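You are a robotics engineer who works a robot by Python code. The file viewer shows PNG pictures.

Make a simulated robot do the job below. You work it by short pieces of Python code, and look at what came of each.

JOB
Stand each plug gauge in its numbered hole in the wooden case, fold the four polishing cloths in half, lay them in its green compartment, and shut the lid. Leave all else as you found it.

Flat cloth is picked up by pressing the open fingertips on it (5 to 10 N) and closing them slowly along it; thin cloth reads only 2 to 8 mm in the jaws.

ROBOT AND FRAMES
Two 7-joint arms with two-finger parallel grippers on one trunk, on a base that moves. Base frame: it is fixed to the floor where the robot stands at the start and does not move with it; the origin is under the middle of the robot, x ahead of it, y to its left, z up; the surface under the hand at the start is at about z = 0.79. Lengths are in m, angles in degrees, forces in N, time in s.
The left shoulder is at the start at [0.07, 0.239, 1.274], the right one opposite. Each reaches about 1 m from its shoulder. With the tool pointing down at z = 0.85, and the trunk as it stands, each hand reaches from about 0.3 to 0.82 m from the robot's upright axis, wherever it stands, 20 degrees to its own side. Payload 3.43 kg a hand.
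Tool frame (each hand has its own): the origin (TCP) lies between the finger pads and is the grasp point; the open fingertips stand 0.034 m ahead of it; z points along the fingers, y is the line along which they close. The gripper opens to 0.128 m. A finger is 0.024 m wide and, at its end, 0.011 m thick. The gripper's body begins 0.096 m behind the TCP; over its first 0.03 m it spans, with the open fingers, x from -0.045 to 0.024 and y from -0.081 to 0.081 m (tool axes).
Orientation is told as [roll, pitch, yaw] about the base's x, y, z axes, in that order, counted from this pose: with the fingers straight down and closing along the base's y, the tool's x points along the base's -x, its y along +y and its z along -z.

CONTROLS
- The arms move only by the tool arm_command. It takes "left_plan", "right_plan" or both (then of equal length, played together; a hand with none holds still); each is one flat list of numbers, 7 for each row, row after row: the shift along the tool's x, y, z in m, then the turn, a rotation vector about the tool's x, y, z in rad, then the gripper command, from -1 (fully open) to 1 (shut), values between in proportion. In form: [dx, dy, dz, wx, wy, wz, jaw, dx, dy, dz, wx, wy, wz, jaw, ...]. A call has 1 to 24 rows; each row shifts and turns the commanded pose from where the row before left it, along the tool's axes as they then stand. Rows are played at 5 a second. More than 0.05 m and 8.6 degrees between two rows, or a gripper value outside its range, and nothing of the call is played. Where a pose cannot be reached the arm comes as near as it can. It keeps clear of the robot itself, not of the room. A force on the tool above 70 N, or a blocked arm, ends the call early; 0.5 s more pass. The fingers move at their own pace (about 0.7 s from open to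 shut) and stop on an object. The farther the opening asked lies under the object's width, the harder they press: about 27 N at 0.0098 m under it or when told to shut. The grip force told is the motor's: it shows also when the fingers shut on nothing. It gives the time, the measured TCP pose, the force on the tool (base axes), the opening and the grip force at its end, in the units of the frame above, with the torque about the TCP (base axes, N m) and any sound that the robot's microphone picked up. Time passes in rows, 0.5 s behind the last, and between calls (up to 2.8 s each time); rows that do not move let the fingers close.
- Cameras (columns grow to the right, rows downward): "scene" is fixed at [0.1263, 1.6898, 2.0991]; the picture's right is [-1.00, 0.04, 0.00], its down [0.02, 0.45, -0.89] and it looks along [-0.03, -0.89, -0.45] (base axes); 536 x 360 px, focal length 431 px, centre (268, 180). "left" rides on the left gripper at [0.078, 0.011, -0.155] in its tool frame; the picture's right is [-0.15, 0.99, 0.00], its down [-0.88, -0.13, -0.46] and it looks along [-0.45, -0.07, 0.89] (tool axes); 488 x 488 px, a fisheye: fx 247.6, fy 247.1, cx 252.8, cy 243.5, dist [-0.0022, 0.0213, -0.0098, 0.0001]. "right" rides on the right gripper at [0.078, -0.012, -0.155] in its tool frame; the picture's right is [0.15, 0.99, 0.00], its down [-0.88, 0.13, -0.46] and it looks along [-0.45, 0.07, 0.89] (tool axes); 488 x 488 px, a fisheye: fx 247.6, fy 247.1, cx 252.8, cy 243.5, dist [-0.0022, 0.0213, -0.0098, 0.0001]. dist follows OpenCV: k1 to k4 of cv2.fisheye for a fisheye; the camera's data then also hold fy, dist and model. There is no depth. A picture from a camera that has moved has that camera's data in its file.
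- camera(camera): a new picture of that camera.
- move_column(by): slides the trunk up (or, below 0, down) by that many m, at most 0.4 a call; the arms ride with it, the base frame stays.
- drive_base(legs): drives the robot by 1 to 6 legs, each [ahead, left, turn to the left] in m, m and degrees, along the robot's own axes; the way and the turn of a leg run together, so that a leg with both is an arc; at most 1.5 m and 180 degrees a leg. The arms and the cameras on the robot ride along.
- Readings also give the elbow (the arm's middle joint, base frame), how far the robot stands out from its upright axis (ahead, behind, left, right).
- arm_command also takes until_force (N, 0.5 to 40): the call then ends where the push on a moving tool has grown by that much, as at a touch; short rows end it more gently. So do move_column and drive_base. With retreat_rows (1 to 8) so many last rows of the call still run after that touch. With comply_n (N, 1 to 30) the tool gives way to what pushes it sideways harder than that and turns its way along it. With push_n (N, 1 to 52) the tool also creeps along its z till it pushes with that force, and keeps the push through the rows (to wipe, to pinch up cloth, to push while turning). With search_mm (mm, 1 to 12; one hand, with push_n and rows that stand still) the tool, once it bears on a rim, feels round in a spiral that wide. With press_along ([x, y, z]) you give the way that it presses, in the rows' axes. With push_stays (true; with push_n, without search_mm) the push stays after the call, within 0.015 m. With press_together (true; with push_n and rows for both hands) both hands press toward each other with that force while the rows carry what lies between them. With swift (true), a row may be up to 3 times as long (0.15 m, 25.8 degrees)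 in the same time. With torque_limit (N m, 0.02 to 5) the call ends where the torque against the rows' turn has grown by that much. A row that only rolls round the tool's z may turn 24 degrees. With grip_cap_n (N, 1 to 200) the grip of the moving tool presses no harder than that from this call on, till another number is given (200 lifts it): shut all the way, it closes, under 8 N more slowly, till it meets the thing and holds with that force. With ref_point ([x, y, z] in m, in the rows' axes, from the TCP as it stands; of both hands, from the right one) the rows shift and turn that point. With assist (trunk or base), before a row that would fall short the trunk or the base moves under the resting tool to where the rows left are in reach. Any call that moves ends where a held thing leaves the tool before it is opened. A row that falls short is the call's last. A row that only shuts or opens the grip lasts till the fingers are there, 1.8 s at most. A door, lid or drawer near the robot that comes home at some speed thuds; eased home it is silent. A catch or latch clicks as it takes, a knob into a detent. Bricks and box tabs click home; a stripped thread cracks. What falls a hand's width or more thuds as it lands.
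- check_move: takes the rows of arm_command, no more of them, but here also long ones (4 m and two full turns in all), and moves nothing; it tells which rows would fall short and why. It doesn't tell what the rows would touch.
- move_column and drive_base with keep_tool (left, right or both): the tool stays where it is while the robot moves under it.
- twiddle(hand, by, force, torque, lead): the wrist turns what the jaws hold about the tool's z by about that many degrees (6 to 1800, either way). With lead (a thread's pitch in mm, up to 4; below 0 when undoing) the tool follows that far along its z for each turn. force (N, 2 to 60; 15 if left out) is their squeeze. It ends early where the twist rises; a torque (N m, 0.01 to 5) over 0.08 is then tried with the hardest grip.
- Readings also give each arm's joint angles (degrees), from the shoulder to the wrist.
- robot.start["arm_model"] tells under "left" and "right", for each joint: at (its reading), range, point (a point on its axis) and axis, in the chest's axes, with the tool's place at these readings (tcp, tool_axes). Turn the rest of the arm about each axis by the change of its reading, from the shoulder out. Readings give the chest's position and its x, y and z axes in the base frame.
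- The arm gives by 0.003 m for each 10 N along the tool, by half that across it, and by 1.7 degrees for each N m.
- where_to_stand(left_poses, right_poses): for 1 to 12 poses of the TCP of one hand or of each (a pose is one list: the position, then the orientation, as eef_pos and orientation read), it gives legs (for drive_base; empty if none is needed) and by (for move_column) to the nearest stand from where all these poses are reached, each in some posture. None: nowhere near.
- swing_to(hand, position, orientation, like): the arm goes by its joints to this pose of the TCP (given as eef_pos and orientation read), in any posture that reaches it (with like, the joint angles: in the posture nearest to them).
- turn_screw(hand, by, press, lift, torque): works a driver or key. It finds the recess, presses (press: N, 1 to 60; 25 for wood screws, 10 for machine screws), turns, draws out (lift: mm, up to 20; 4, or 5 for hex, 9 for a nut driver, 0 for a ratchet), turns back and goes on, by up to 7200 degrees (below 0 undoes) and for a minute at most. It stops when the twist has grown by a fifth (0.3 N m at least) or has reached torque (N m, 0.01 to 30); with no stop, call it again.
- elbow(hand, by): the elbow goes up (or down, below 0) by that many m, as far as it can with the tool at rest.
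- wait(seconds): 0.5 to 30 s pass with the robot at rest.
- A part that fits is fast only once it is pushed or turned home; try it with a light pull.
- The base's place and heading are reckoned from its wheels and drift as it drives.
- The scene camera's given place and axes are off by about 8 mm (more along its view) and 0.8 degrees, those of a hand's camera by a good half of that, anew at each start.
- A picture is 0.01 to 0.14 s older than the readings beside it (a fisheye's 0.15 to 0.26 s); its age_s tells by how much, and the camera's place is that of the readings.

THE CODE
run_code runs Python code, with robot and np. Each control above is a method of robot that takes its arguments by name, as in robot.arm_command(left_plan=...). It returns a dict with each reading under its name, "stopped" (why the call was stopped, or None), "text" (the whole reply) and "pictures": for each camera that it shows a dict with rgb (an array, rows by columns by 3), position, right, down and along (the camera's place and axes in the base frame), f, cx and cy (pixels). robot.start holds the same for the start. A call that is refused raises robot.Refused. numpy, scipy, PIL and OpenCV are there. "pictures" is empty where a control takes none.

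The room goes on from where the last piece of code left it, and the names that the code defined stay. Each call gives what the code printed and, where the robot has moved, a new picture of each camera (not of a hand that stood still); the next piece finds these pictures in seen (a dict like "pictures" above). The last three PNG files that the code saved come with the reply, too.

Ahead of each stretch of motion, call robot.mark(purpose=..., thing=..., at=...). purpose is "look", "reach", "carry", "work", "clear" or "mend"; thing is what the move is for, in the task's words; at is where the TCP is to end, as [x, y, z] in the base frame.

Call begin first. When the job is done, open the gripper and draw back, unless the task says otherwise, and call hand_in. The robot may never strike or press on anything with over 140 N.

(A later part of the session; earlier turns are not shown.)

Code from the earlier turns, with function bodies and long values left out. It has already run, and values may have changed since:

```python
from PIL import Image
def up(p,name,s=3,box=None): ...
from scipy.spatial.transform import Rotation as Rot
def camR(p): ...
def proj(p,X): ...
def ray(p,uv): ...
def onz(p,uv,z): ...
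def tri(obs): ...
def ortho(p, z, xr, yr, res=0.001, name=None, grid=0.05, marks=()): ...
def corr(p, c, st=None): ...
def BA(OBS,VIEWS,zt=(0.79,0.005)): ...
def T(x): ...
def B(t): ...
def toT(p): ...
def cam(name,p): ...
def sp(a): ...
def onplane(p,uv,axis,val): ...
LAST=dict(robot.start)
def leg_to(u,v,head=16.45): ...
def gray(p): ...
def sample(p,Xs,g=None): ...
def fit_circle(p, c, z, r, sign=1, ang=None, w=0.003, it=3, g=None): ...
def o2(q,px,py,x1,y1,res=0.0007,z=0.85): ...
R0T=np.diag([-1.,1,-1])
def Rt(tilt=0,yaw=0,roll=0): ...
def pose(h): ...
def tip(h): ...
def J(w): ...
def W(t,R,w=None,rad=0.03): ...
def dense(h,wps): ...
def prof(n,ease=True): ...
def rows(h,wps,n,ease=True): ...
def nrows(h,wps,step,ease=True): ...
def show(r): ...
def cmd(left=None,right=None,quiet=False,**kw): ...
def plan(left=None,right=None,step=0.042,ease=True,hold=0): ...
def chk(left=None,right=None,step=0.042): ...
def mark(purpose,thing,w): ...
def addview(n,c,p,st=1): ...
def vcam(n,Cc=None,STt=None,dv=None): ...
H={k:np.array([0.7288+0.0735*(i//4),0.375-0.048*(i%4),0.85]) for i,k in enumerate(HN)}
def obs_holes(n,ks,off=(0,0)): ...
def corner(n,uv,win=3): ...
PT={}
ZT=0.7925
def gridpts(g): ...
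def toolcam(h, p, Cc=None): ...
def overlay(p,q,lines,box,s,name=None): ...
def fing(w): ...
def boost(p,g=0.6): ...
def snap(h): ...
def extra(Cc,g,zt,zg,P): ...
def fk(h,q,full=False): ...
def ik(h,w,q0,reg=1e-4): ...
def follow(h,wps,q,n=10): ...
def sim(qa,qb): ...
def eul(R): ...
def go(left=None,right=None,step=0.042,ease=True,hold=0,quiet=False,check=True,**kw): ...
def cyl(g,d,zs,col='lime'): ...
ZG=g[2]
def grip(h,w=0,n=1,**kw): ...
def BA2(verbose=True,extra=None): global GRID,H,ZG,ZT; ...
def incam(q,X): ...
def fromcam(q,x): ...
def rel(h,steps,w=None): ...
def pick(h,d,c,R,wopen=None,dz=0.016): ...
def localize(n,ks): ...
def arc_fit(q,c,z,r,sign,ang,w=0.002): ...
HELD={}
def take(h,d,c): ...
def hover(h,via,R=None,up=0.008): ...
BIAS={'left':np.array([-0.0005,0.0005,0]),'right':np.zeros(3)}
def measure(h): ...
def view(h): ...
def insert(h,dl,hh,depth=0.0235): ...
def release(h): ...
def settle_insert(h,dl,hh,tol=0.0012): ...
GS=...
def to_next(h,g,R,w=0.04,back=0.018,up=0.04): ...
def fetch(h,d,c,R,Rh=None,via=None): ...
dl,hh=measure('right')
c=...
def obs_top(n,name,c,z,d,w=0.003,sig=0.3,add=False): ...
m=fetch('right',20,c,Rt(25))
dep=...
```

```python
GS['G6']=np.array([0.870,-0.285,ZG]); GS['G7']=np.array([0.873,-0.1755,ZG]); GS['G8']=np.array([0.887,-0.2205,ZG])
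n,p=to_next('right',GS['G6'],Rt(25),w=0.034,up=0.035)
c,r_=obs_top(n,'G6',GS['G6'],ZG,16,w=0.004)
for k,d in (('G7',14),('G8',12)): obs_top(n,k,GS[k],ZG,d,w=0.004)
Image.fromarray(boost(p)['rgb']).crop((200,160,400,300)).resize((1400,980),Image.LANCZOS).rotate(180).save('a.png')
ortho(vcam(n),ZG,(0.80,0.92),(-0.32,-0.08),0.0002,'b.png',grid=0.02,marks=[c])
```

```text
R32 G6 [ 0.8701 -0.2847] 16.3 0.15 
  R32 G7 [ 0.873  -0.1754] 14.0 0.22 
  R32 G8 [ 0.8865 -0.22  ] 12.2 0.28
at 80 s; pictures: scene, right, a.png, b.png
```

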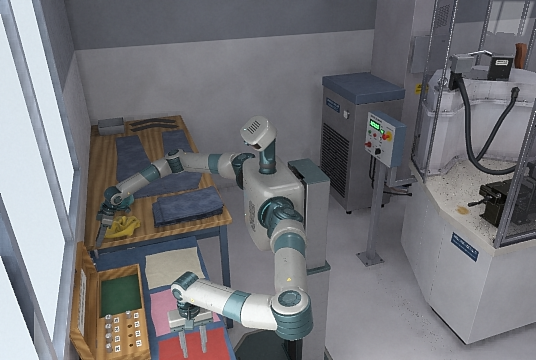

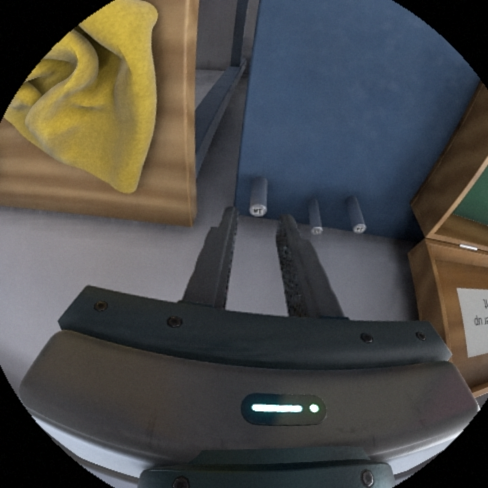

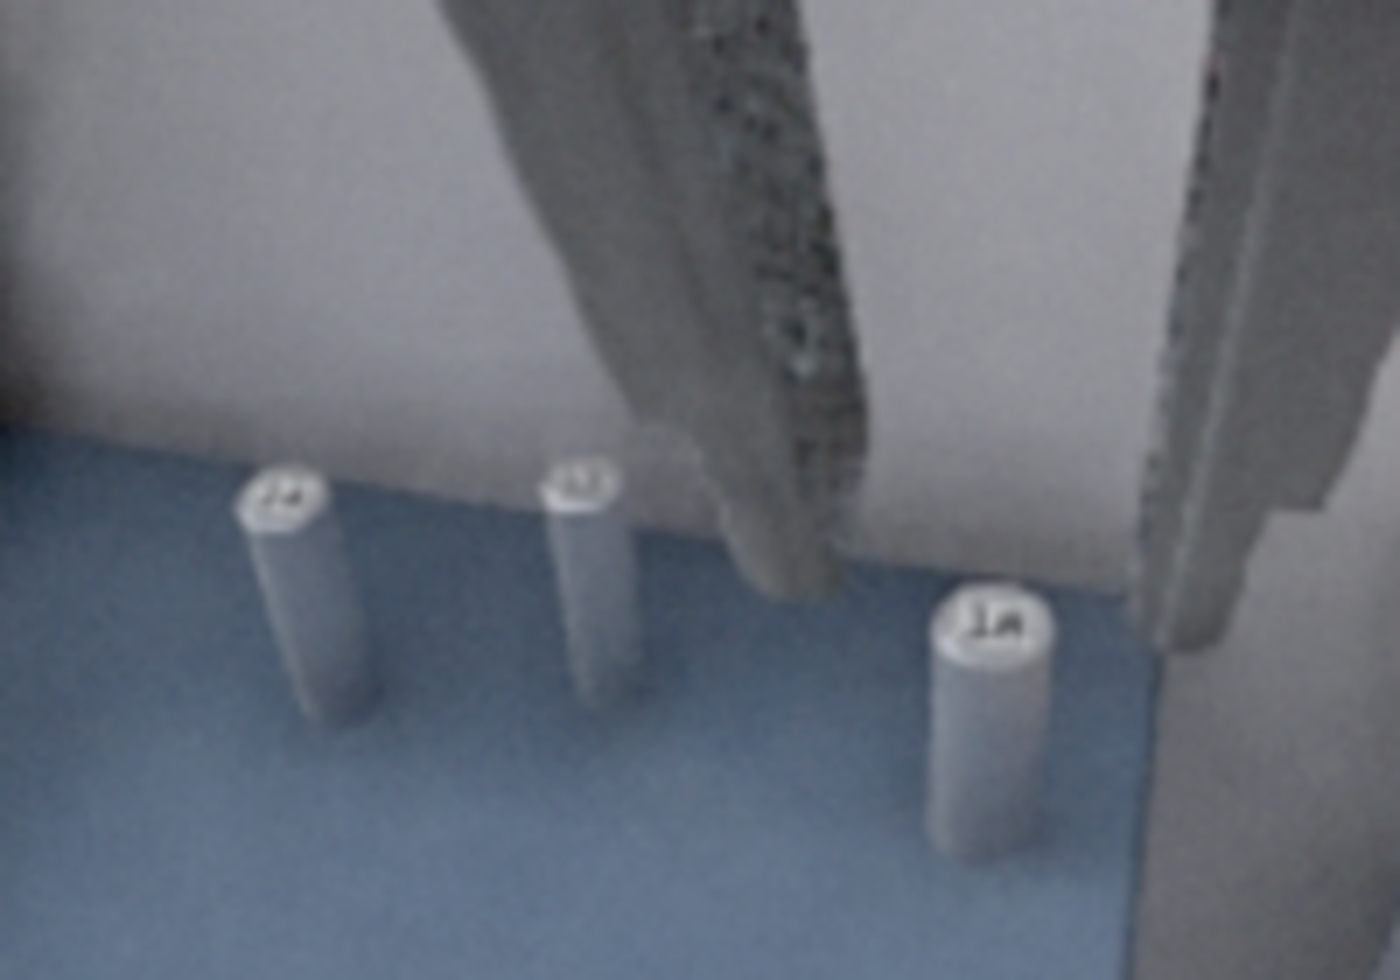

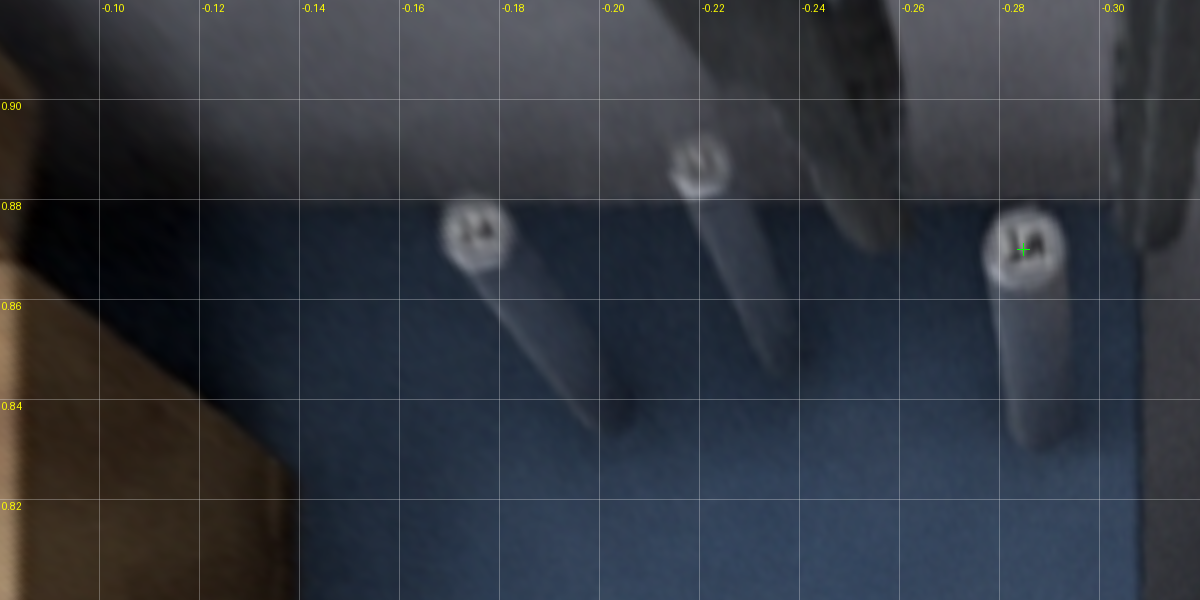

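```python
GS['G7']=np.array([0.873,-0.1754,ZG]); GS['G8']=np.array([0.8865,-0.220,ZG])
m=fetch('right',16,c,Rt(25)); print(m)
if m is not None and np.linalg.norm(m[0])<0.004: dep=settle_insert('right',*m)
```

```text
R33 G16 [ 0.8678 -0.2856] 15.0 0.11 
gauge minus tip [-4.6562 -2.4453] across -2.4453258102689057 tip [ 0.8725 -0.2832  0.8211]
grip width 0.015 force 27.0
no holes in R34
  R34 G16 [ 0.8707 -0.2858] 15.3 0.34 
off [-0.0018  0.0001 -0.0313]
localized R35 [12, 14] [ 0.1 -0.3  0.1  0.4  0.2  0.1] rms 0.18
height 8.8 mm from hole: model [ 0.9 -1.5] foot [ 1.  -0.8] 0.06 top [ 1.2 -0.9] 0.24 hole arc [-0.1 -0.1] 0.07
(array([-0.0011,  0.0007]), np.float64(0.008755413636471032))
localized R36 [12, 14] [ 0.1  0.2 -0.2 -0.6  0.2 -0.3] rms 0.29
height 4.6 mm from hole: model [ 0.2 -2.2] foot [ 0.3 -1.6] 0.12 top [ 0.3 -1.6] 0.26 hole arc [0.  0.1] 0.07
localized R37 [12, 14] [-0.1  0.4  0.5 -1.2 -0.  -0.3] rms 0.45
height 3.5 mm from hole: model [ 0.1 -1.3] foot [ 0.1 -0.7] 0.12 top [ 0.3 -0.6] 0.28 hole arc [0.2 0.3] 0.07
moved [ -0.4   1.2 -25.3] depth 21.7 dF [-0.  -0.5  2.8] None
at 91 s; pictures: scene, right, a.png
```

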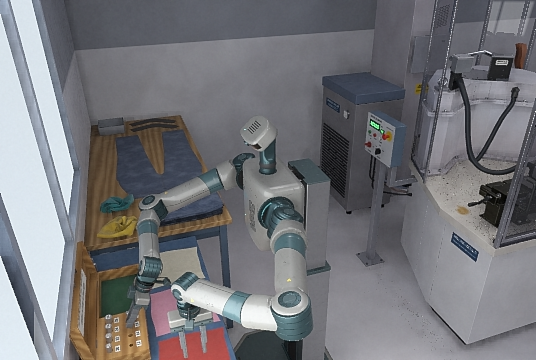

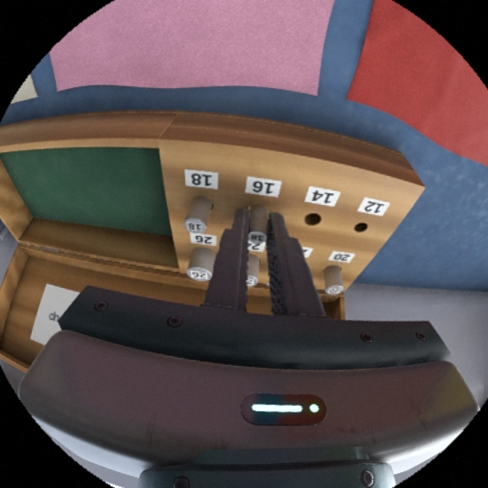

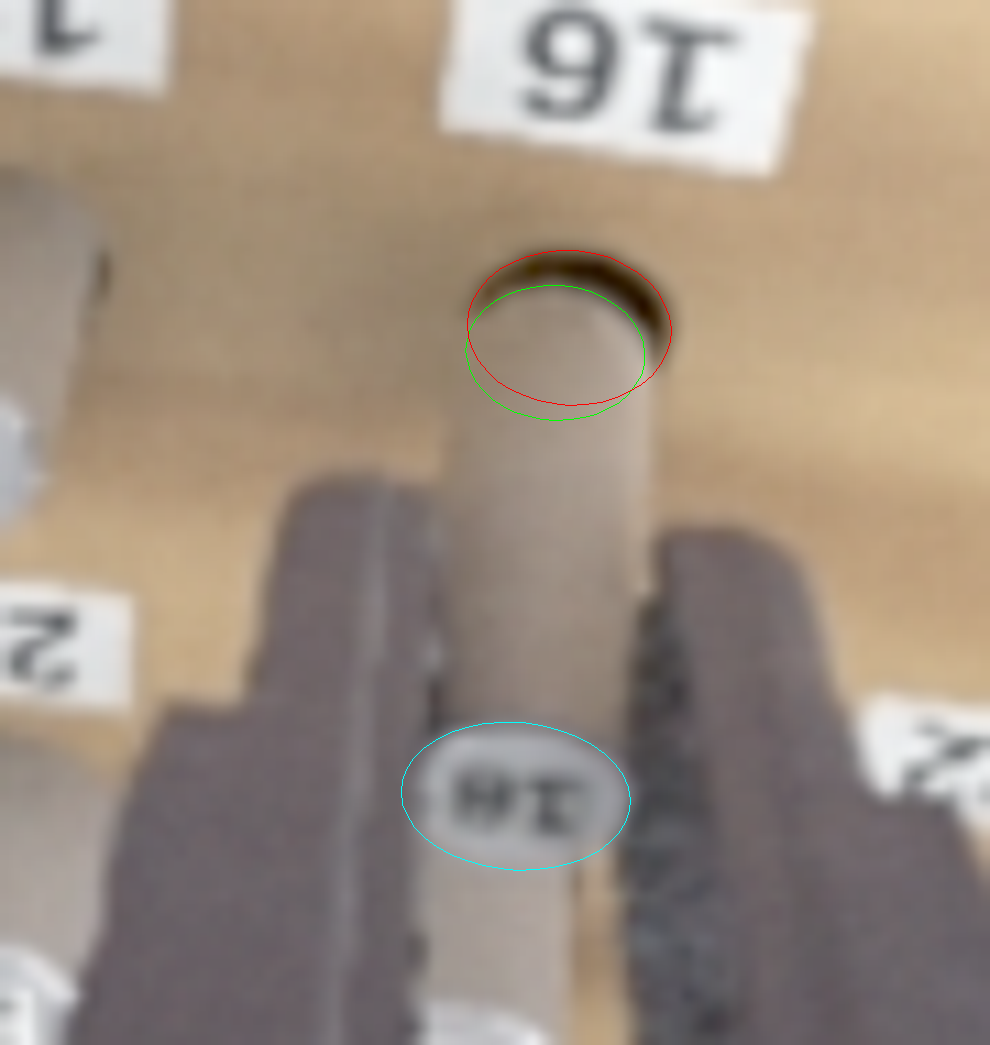

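```python
BIAS['right']=np.array([0.001,0.0,0.0005])
n,p=to_next('right',GS['G7'],Rt(30),w=0.032,up=0.035,back=0.02)
c,r_=obs_top(n,'G7',GS['G7'],ZG,14,w=0.003)
Image.fromarray(boost(p)['rgb']).crop((180,160,340,300)).resize((1120,980),Image.LANCZOS).rotate(180).save('a.png'); print(tip('right'))
```

```text
R38 G7 [ 0.874  -0.1745] 13.0 0.23 
[ 0.8545 -0.1752  0.8701]
at 95 s; pictures: scene, right, a.png
```

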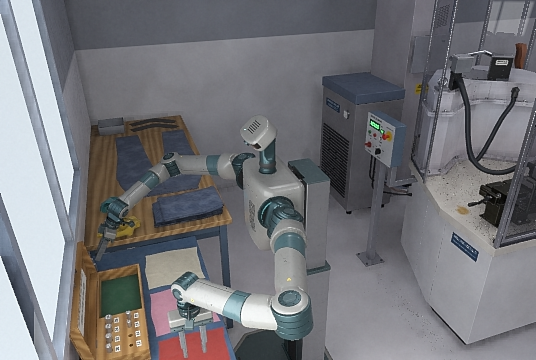

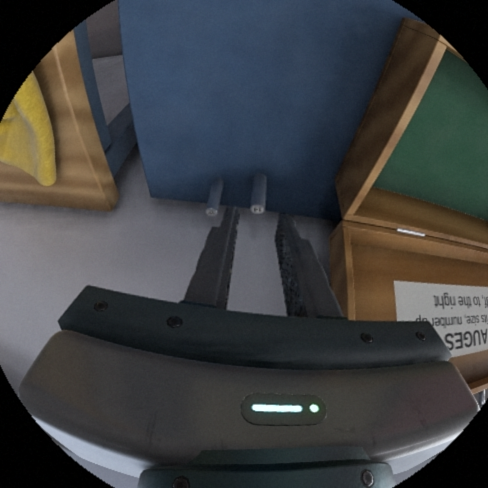

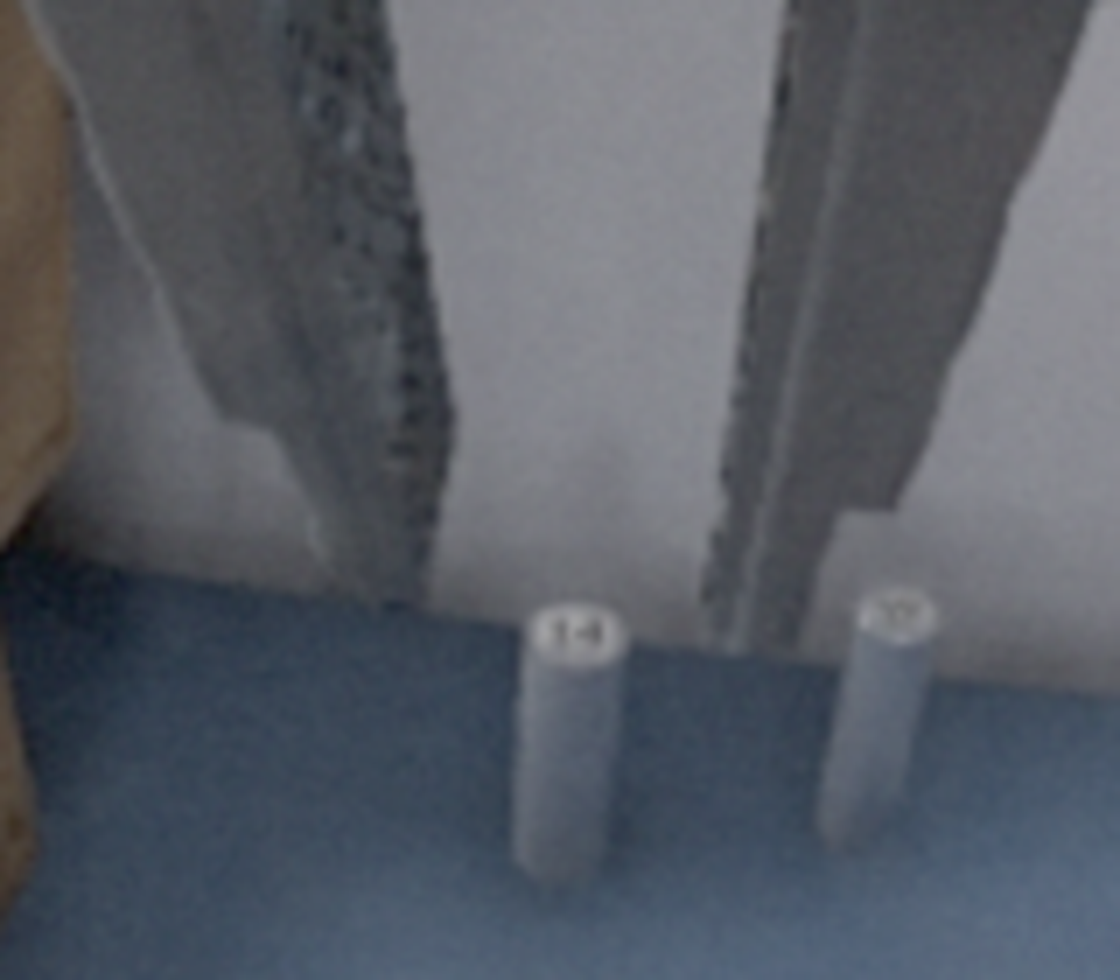

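```python
m=fetch('right',14,np.array([0.8735,-0.175]),Rt(30)); print(m)
if m is not None and np.linalg.norm(m[0])<0.004: dep=settle_insert('right',*m,tol=0.0016)
```

```text
R39 G14 [ 0.8721 -0.1761] 13.6 0.2 
gauge minus tip [-3.4757 -0.6928] across -0.6927504142513474 tip [ 0.8756 -0.1754  0.8211]
grip width 0.0126 force 26.8
no holes in R40
  R40 G14 [ 0.874  -0.1754] 14.0 0.48 POOR
off [-0.0033 -0.0004 -0.0315]
localized R41 [12] [-0.2  0.2  0.1 -0.3 -0.2  0. ] rms 0.12
height 7.5 mm from hole: model [0.3 0.3] foot [1.8 0.7] 0.11 top [1.5 0.6] 0.22 hole arc [-0.   0.3] 0.12
(array([-0.0018, -0.0004]), np.float64(0.007508547196632409))
localized R42 [12] [ 0.7  0.  -0.2  0.   1.1  0.1] rms 0.37
height 5.4 mm from hole: model [-0.8  0.1] foot [0.7 0.6] 0.2 top [0.5 0.5] 0.3 hole arc [-0.1  0.4] 0.07
moved [ -0.3  -0.4 -26.1] depth 20.8 dF [ 0.7 -0.4  3.2] None
at 104 s; pictures: scene, right, a.png
```

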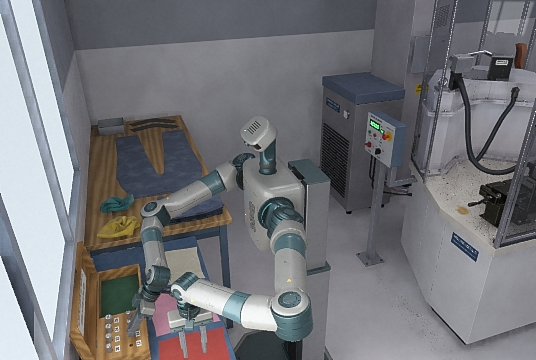

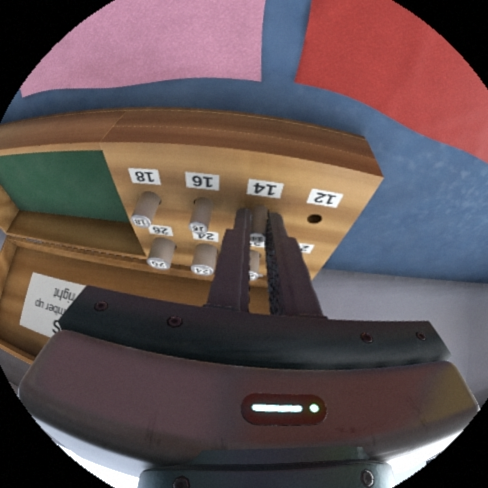

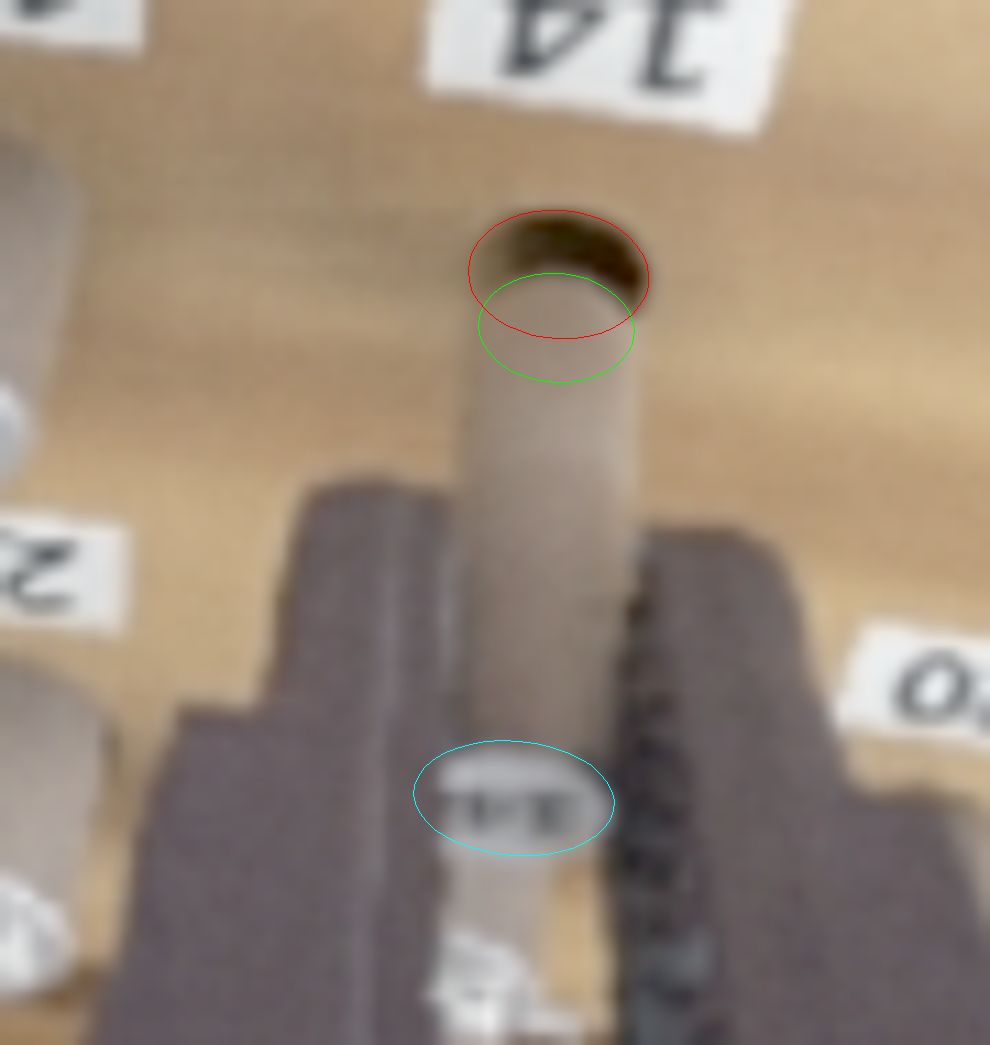

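```python
n,p=to_next('right',GS['G8'],Rt(27),w=0.032,up=0.035,back=0.02)
c,r_=obs_top(n,'G8',GS['G8'],ZG,12,w=0.003)
Image.fromarray(boost(p)['rgb']).crop((180,160,340,300)).resize((1120,980),Image.LANCZOS).rotate(180).save('b.png'); print(tip('right'))
if np.linalg.norm(c-GS['G8'][:2])<0.003:
    m=fetch('right',12,c,Rt(27)); print(m)
```

```text
R43 G8 [ 0.8867 -0.22  ] 11.3 0.32 
[ 0.8668 -0.2208  0.8727]
  R44 G12 [ 0.8867 -0.2206] 11.4 0.2 
gauge minus tip [-1.7597 -0.9875] across -0.9874534920717437 tip [ 0.8884 -0.2196  0.8214]
grip width 0.0108 force 26.5
no holes in R45
  R45 G12 [ 0.8886 -0.2196] 13.3 0.6 POOR
off [-0.0019 -0.0011 -0.0314]
no holes in R46
height 7.1 mm from hole: model [-0.3 -1.3] foot [ 0.8 -0.2] 0.08 top [0.8 0.1] 0.3 hole arc [ 0.9 -1. ] 0.07
(array([ 0.    , -0.0008]), np.float64(0.007082435857066582))
at 115 s; pictures: scene, right, b.png, a.png
```

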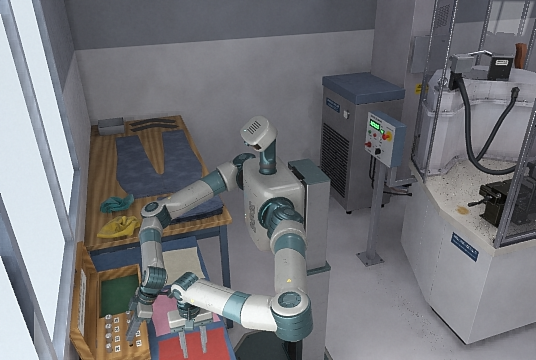

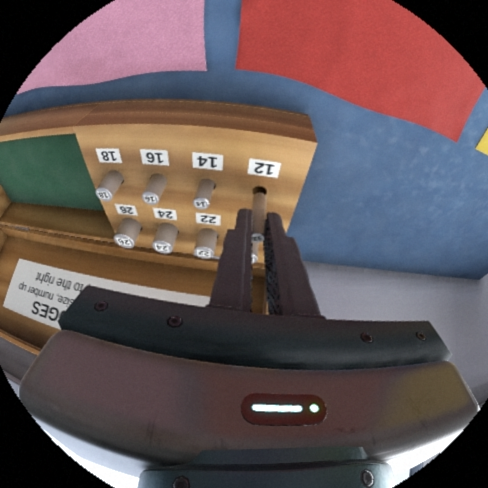

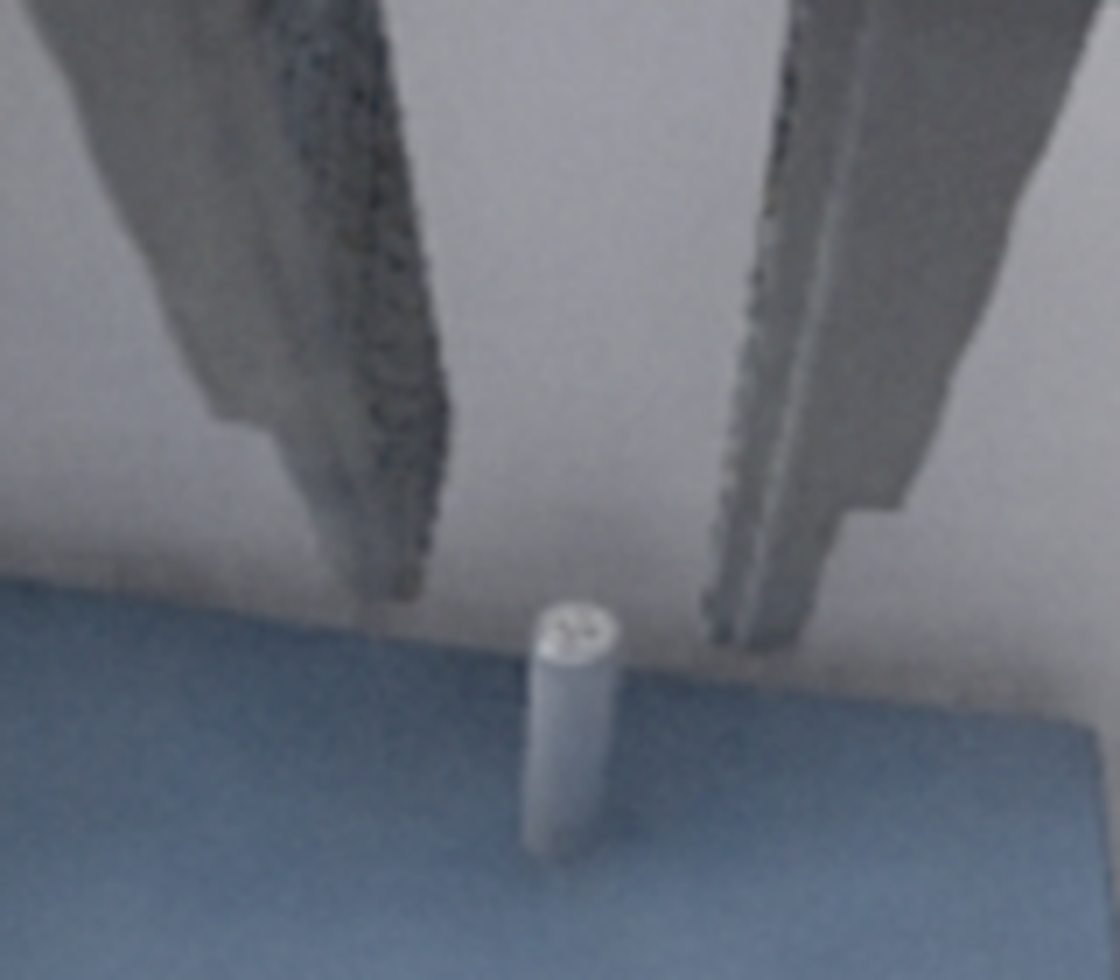

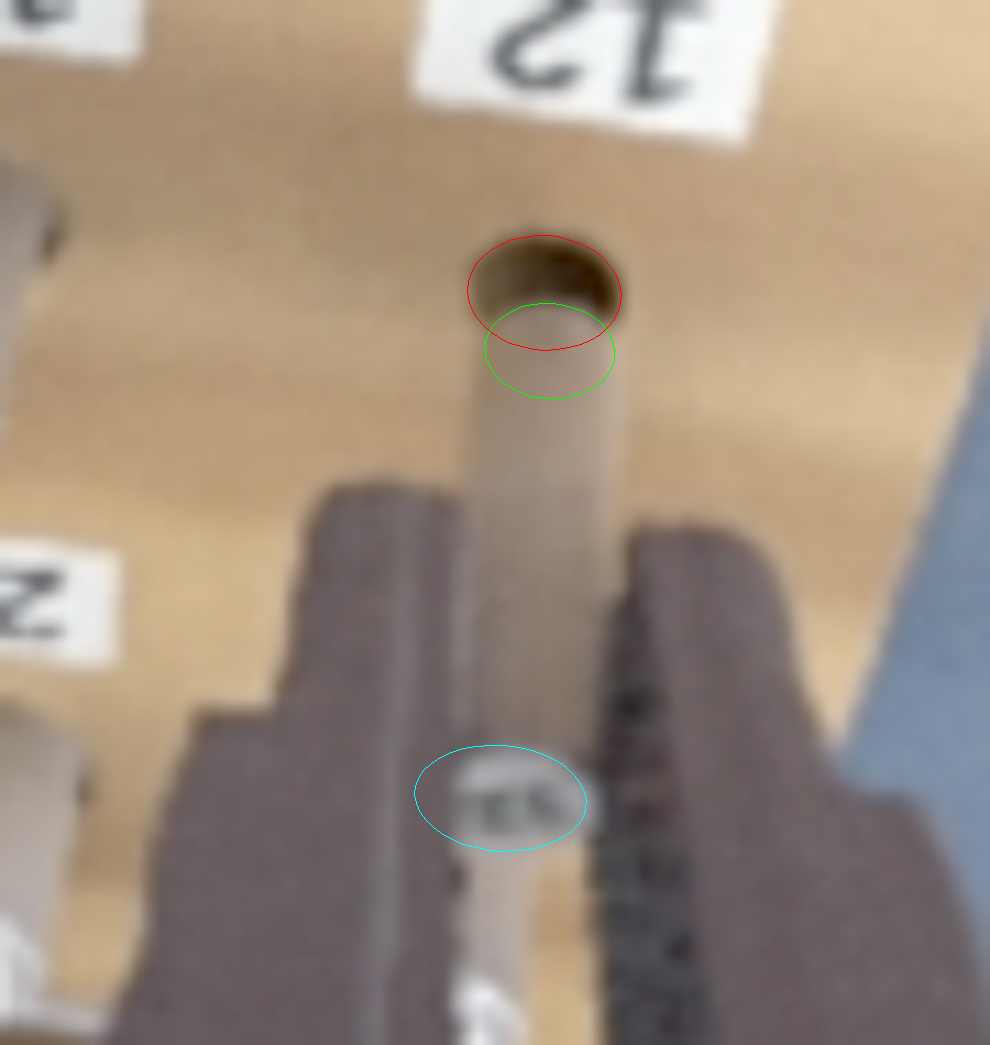

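```python
dep=settle_insert('right',*m,tol=0.0016)
s=BA2(extra=extra)
for k in sorted(PT):
    if k[0] in 'bpry': print(k,PT[k])
ortho(vcam('R1'),ZT+0.002,(0.35,0.72),(-0.25,0.65),0.0006,'a.png',grid=0.05)
ortho(vcam('R22'),H[12][2],(0.65,0.88),(-0.12,0.44),0.0004,'b.png',grid=0.02)
```

```text
moved [  0.2  -0.1 -28.8] depth 21.7 dF [0.3 2.1 1.3] None
rms 0.63 C {'left': array([ 0.0113,  0.0021,  0.0059, -0.    , -0.0012,  0.0034]), 'right': array([-0.0038,  0.0056,  0.0003, -0.0033,  0.0008,  0.0029])} 
grid [0.7357 0.3754 0.074  0.0481 0.0072 0.8475] zt 0.7897 zg 0.8372
{'G24': array([ 0.5193, -0.2698,  0.837 ]), 'G26': array([0.7663, 0.5106, 0.8374])}
bFL [0.6515 0.0279 0.7911]
bFR [ 0.6465 -0.2216  0.7913]
bNL [0.3998 0.0354 0.7919]
bNR [ 0.3941 -0.2133  0.7913]
pFL [0.6459 0.3117 0.792 ]
pFR [0.6483 0.0624 0.7925]
pNL [0.3938 0.3109 0.7915]
pNR [0.3976 0.062  0.7915]
rFL [0.6491 0.5869 0.7922]
rFR [0.6417 0.3377 0.7915]
rNL [0.398  0.5961 0.7916]
rNR [0.391  0.3472 0.7918]
yFL [0.6425 0.871  0.7918]
yFR [0.6446 0.6221 0.7917]
yNL [0.3912 0.8716 0.7917]
yNR [0.3931 0.6229 0.7916]
at 117 s; pictures: scene, right, a.png, b.png
```

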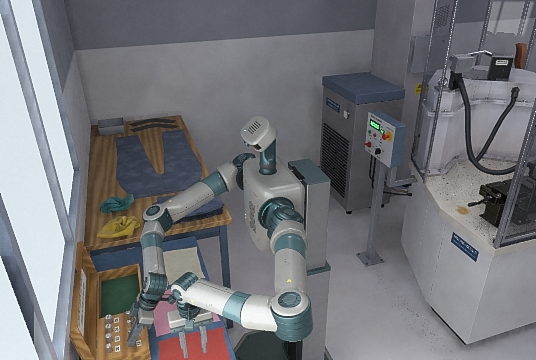

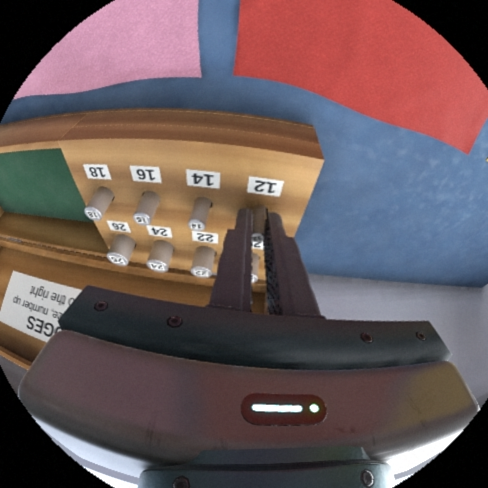

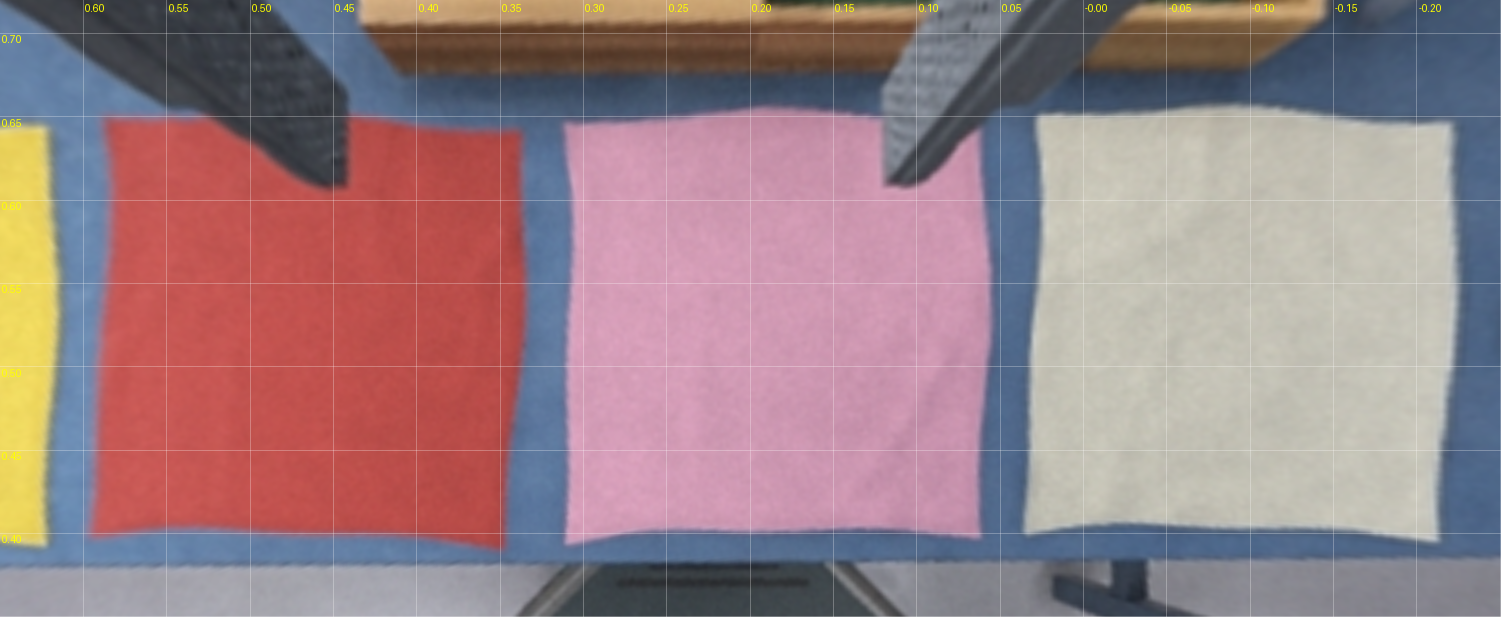

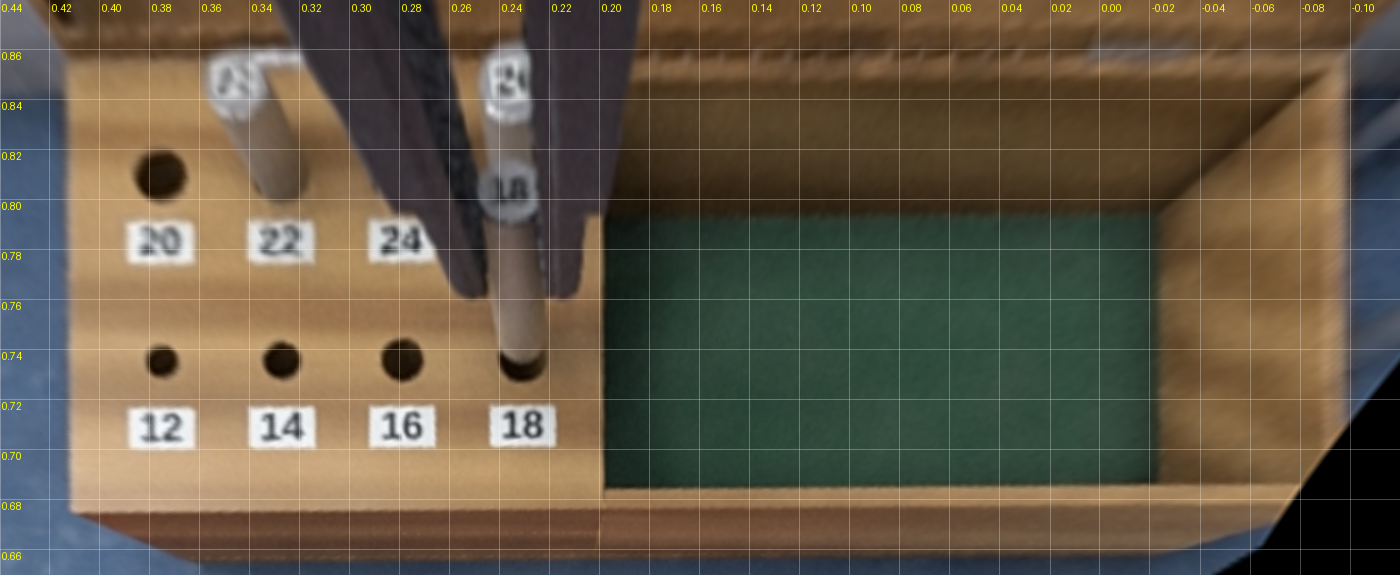

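```python
def Rc(lean=0,yaw=-90): return (Rot.from_euler('y',-lean,degrees=True)*Rot.from_euler('z',yaw,degrees=True)).as_matrix()@R0T
def pinchpts(k,inset=0.03):
    L=(PT[k+'NL']+PT[k+'FL'])/2; Rr=(PT[k+'NR']+PT[k+'FR'])/2; d=(L-Rr)/np.linalg.norm(L-Rr)
    off=np.array([0.0015,-0.002,0])
    return L-d*inset+off,Rr+d*inset+off,np.degrees(np.arctan2(-d[0],d[1]))
for k in 'rpby': print(k,pinchpts(k))
a,b,ang=pinchpts('r'); t0=tip('right'); R=HELD['right']['R']
def Z(p,z): return np.array([p[0],p[1],z])
wr=[W(t0+[-0.012,0,0.052],R,0.021,rad=0.025),W((0.60,b[1]-0.02,0.92),Rc(8,-60),0.04,rad=0.06),W(Z(b,0.83),Rc(0,-90+ang),0.05,rad=0.02),W(Z(b,0.803),Rc(0,-90+ang),0.05)]
wl=[W(Z(a,0.87),Rc(0,-90+ang),0.05),W(Z(a,0.803),Rc(0,-90+ang),0.05)]
chk(wl,wr)
# the rest of the way, as long rows
def chk_seq(seq):
    out={}
    for h in ('left','right'):
        p,R=pose(h); rr=[]
        for w in seq[h]:
            rr.append(np.r_[R.T@(w['p']-p),Rot.from_matrix(R.T@w['R']).as_rotvec(),0]); p,R=w['p'],w['R']
        out[h+'_plan']=[float(v) for v in np.ravel(rr)]
    print(robot.check_move(**out)['text'])
VL,VR=0.054+0.095,0.054-0.095
def both(u,z,lean): return W((u,VL,z),Rc(lean)),W((u,VR,z),Rc(lean))
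seq={'left':[wl[0],wl[0],wl[0],wl[1],W(Z(a,0.99),Rc())],'right':wr+[W(Z(b,0.99),Rc())]}
for x in [(0.70,0.99,15),(0.825,0.93,30),(0.73,0.815,20),(0.70,0.95,10)]:
    l,r_=both(*x); seq['left'].append(l); seq['right'].append(r_)
for k in 'pb':
    a2,b2,_=pinchpts(k); seq['left'].append(W(Z(a2,0.80),Rc())); seq['right'].append(W(Z(b2,0.80),Rc()))
chk_seq(seq)
```

```text
r (array([0.5242, 0.5595, 0.7919]), array([0.5187, 0.3704, 0.7917]), np.float64(-1.6654125951508367))
p (array([0.5217, 0.2793, 0.7918]), array([0.5241, 0.0902, 0.7919]), np.float64(0.717392041268017))
b (array([ 0.5265, -0.0003,  0.7915]), array([ 0.5225, -0.1894,  0.7914]), np.float64(-1.221869242274604))
y (array([0.5186, 0.8393, 0.7918]), array([0.5201, 0.6505, 0.7917]), np.float64(0.4687909422991005))
16 rows: every row is in reach
every row is in reach
at 117 s; pictures: scene
```

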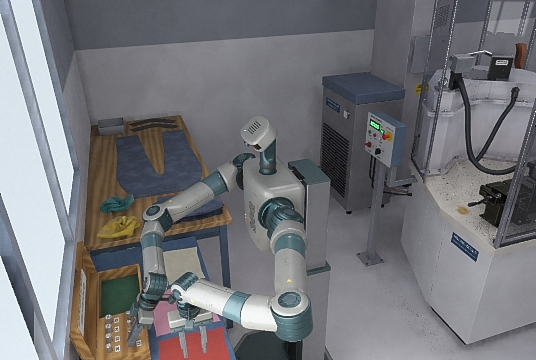

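```python
release('right')
mark('reach','red polishing cloth',wr[-1]); go(wl,wr)
print(LAST['left_joint angles'],LAST['right_joint angles'])
nl,pl_=view('left'); nr,pr_=view('right')
A=ortho(vcam(nl),ZT+0.002,(0.37,0.68),(0.30,0.64),0.0005,'a.png',grid=0.02,marks=[a,b])
A=ortho(vcam(nr),ZT+0.002,(0.37,0.68),(0.30,0.64),0.0005,'b.png',grid=0.02,marks=[a,b])
```

```text
left tip [0.5242 0.5582 0.8035] rpy [ -0.1   0.  -91.5] F [-0.1  0.7  0. ] w 0.0481 gf 0.1
right tip [0.5181 0.3703 0.8041] rpy [ -0.3  -0.2 -91.4] F [ 0.1  0.2 -0.8] w 0.0488 gf 0.0
t 122.3 stopped: None ["left joints allow a turn about the tool's z of: [150.0, -200.0]", "right joints allow a turn about the tool's z of: [180.0, -190.0]"]
[85.2, 64.5, -120.3, 123.0, 67.5, -62.9, -26.9] [58.0, -6.0, -86.8, 92.3, -121.7, 97.2, 6.8]
at 122 s; pictures: scene, right, left, a.png, b.png
```

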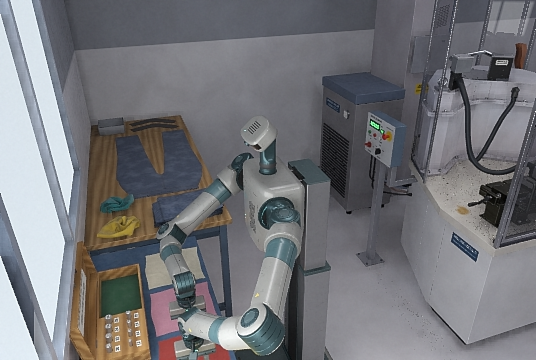

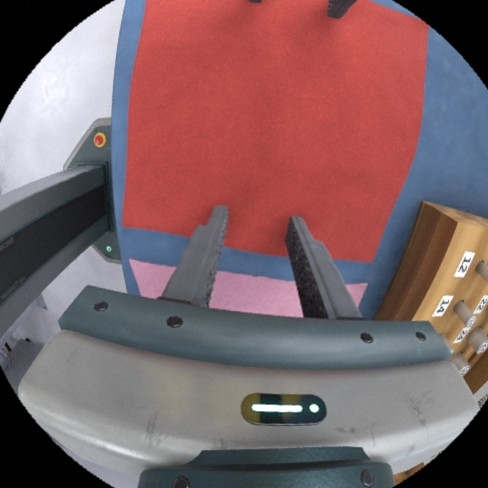

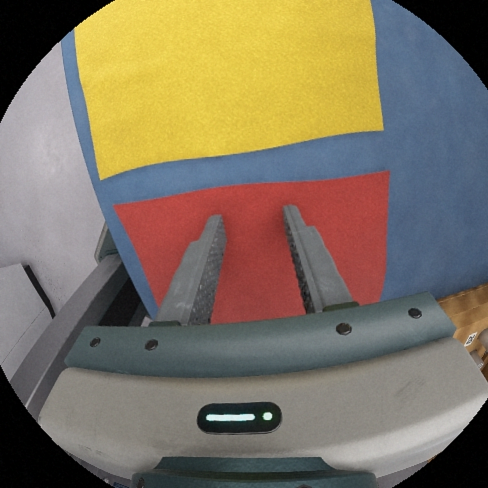

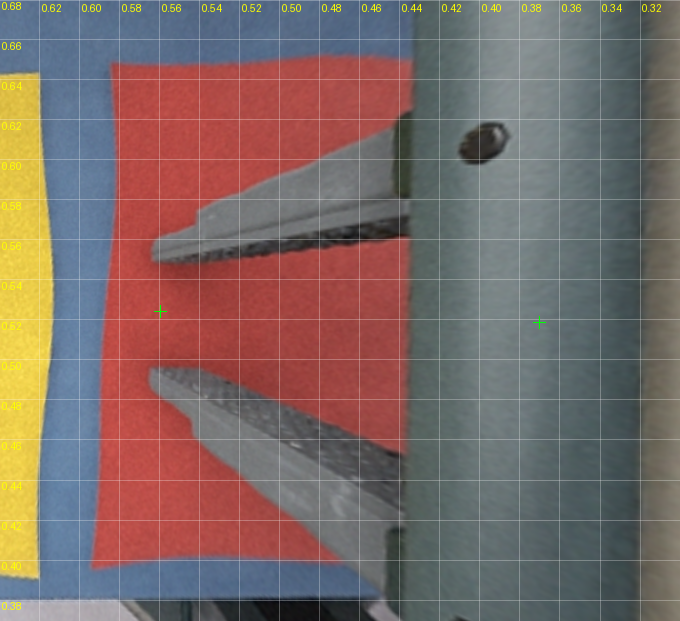

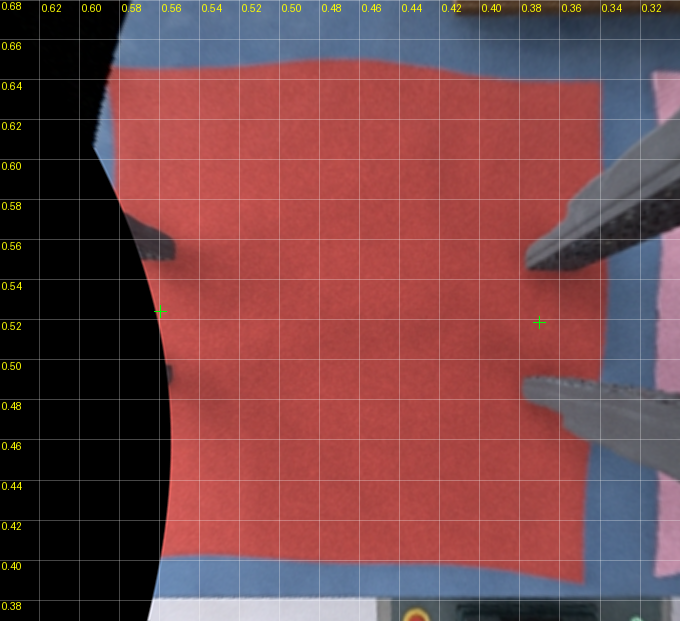

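```python
def zrows(dz,ws): return np.array([[0,0,d,0,0,0,(1.0 if w<=0 else J(w))] for d,w in zip(dz,ws)])
mark('reach','red polishing cloth',W(Z(b,0.792),Rc()))
x=zrows([0.004,0.004,0,0,0,0],[0.05]*6)
r=cmd(x,x,push_n=7)
F=[LAST[h+'_wrist_force'][2] for h in ('left','right')]
if min(F)>3:
    ws=list(np.linspace(0.05,0,11)[1:])+[0,0]
    x=zrows([0]*12,ws); r=cmd(x,x,push_n=7)
```

```text
left tip [0.5238 0.5581 0.7912] rpy [ -0.1   0.1 -91.5] F [-2.1  1.9  8.8] w 0.0481 gf 0.0
right tip [0.5182 0.3703 0.7911] rpy [ -0.1  -0.2 -91.4] F [ 1.4 -1.7  9.3] w 0.0488 gf 0.0
t 123.7 stopped: None ["left joints allow a turn about the tool's z of: [150.0, -200.0]", "right joints allow a turn about the tool's z of: [180.0, -190.0]"]
left tip [0.524  0.5573 0.7913] rpy [  0.1  -0.1 -91.6] F [-0.2 -1.3  7.8] w 0.0028 gf 26.8
right tip [0.5181 0.3707 0.7911] rpy [  0.    0.  -91.6] F [0.4 0.7 6.8] w 0.0067 gf 5.4
t 133.2 stopped: None ["left joints allow a turn about the tool's z of: [150.0, -200.0]", "right joints allow a turn about the tool's z of: [190.0, -190.0]"]
at 133 s; pictures: scene, right, left
```

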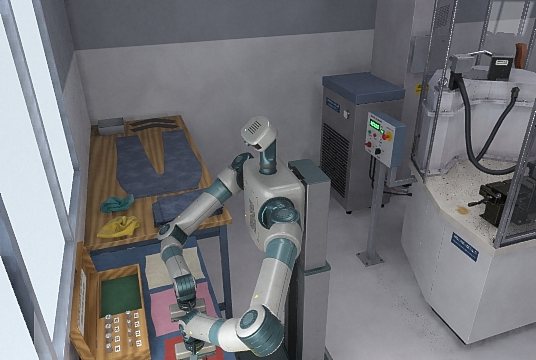

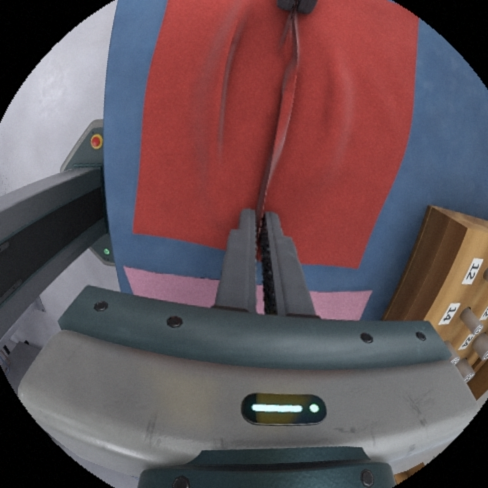

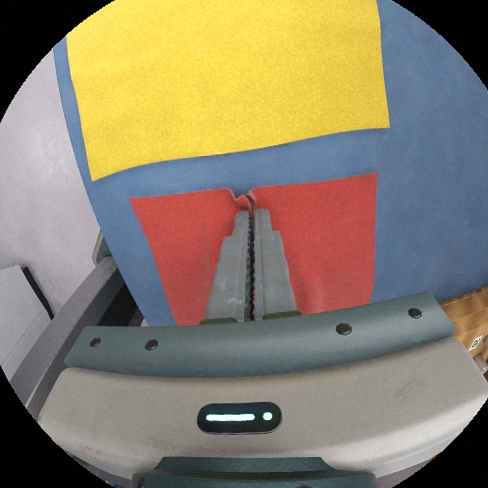

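```python
nl,pl_=view('left'); nr,pr_=view('right')
ortho(vcam(nr),ZT+0.002,(0.37,0.68),(0.30,0.64),0.0004,'a.png',grid=0.02,marks=[a,b])
up(boost(pl_),'b.png',8,(190,160,320,290)); up(boost(pr_),'c.png',8,(200,160,330,290))
```

```text
at 133 s; pictures: a.png, b.png, c.png
```

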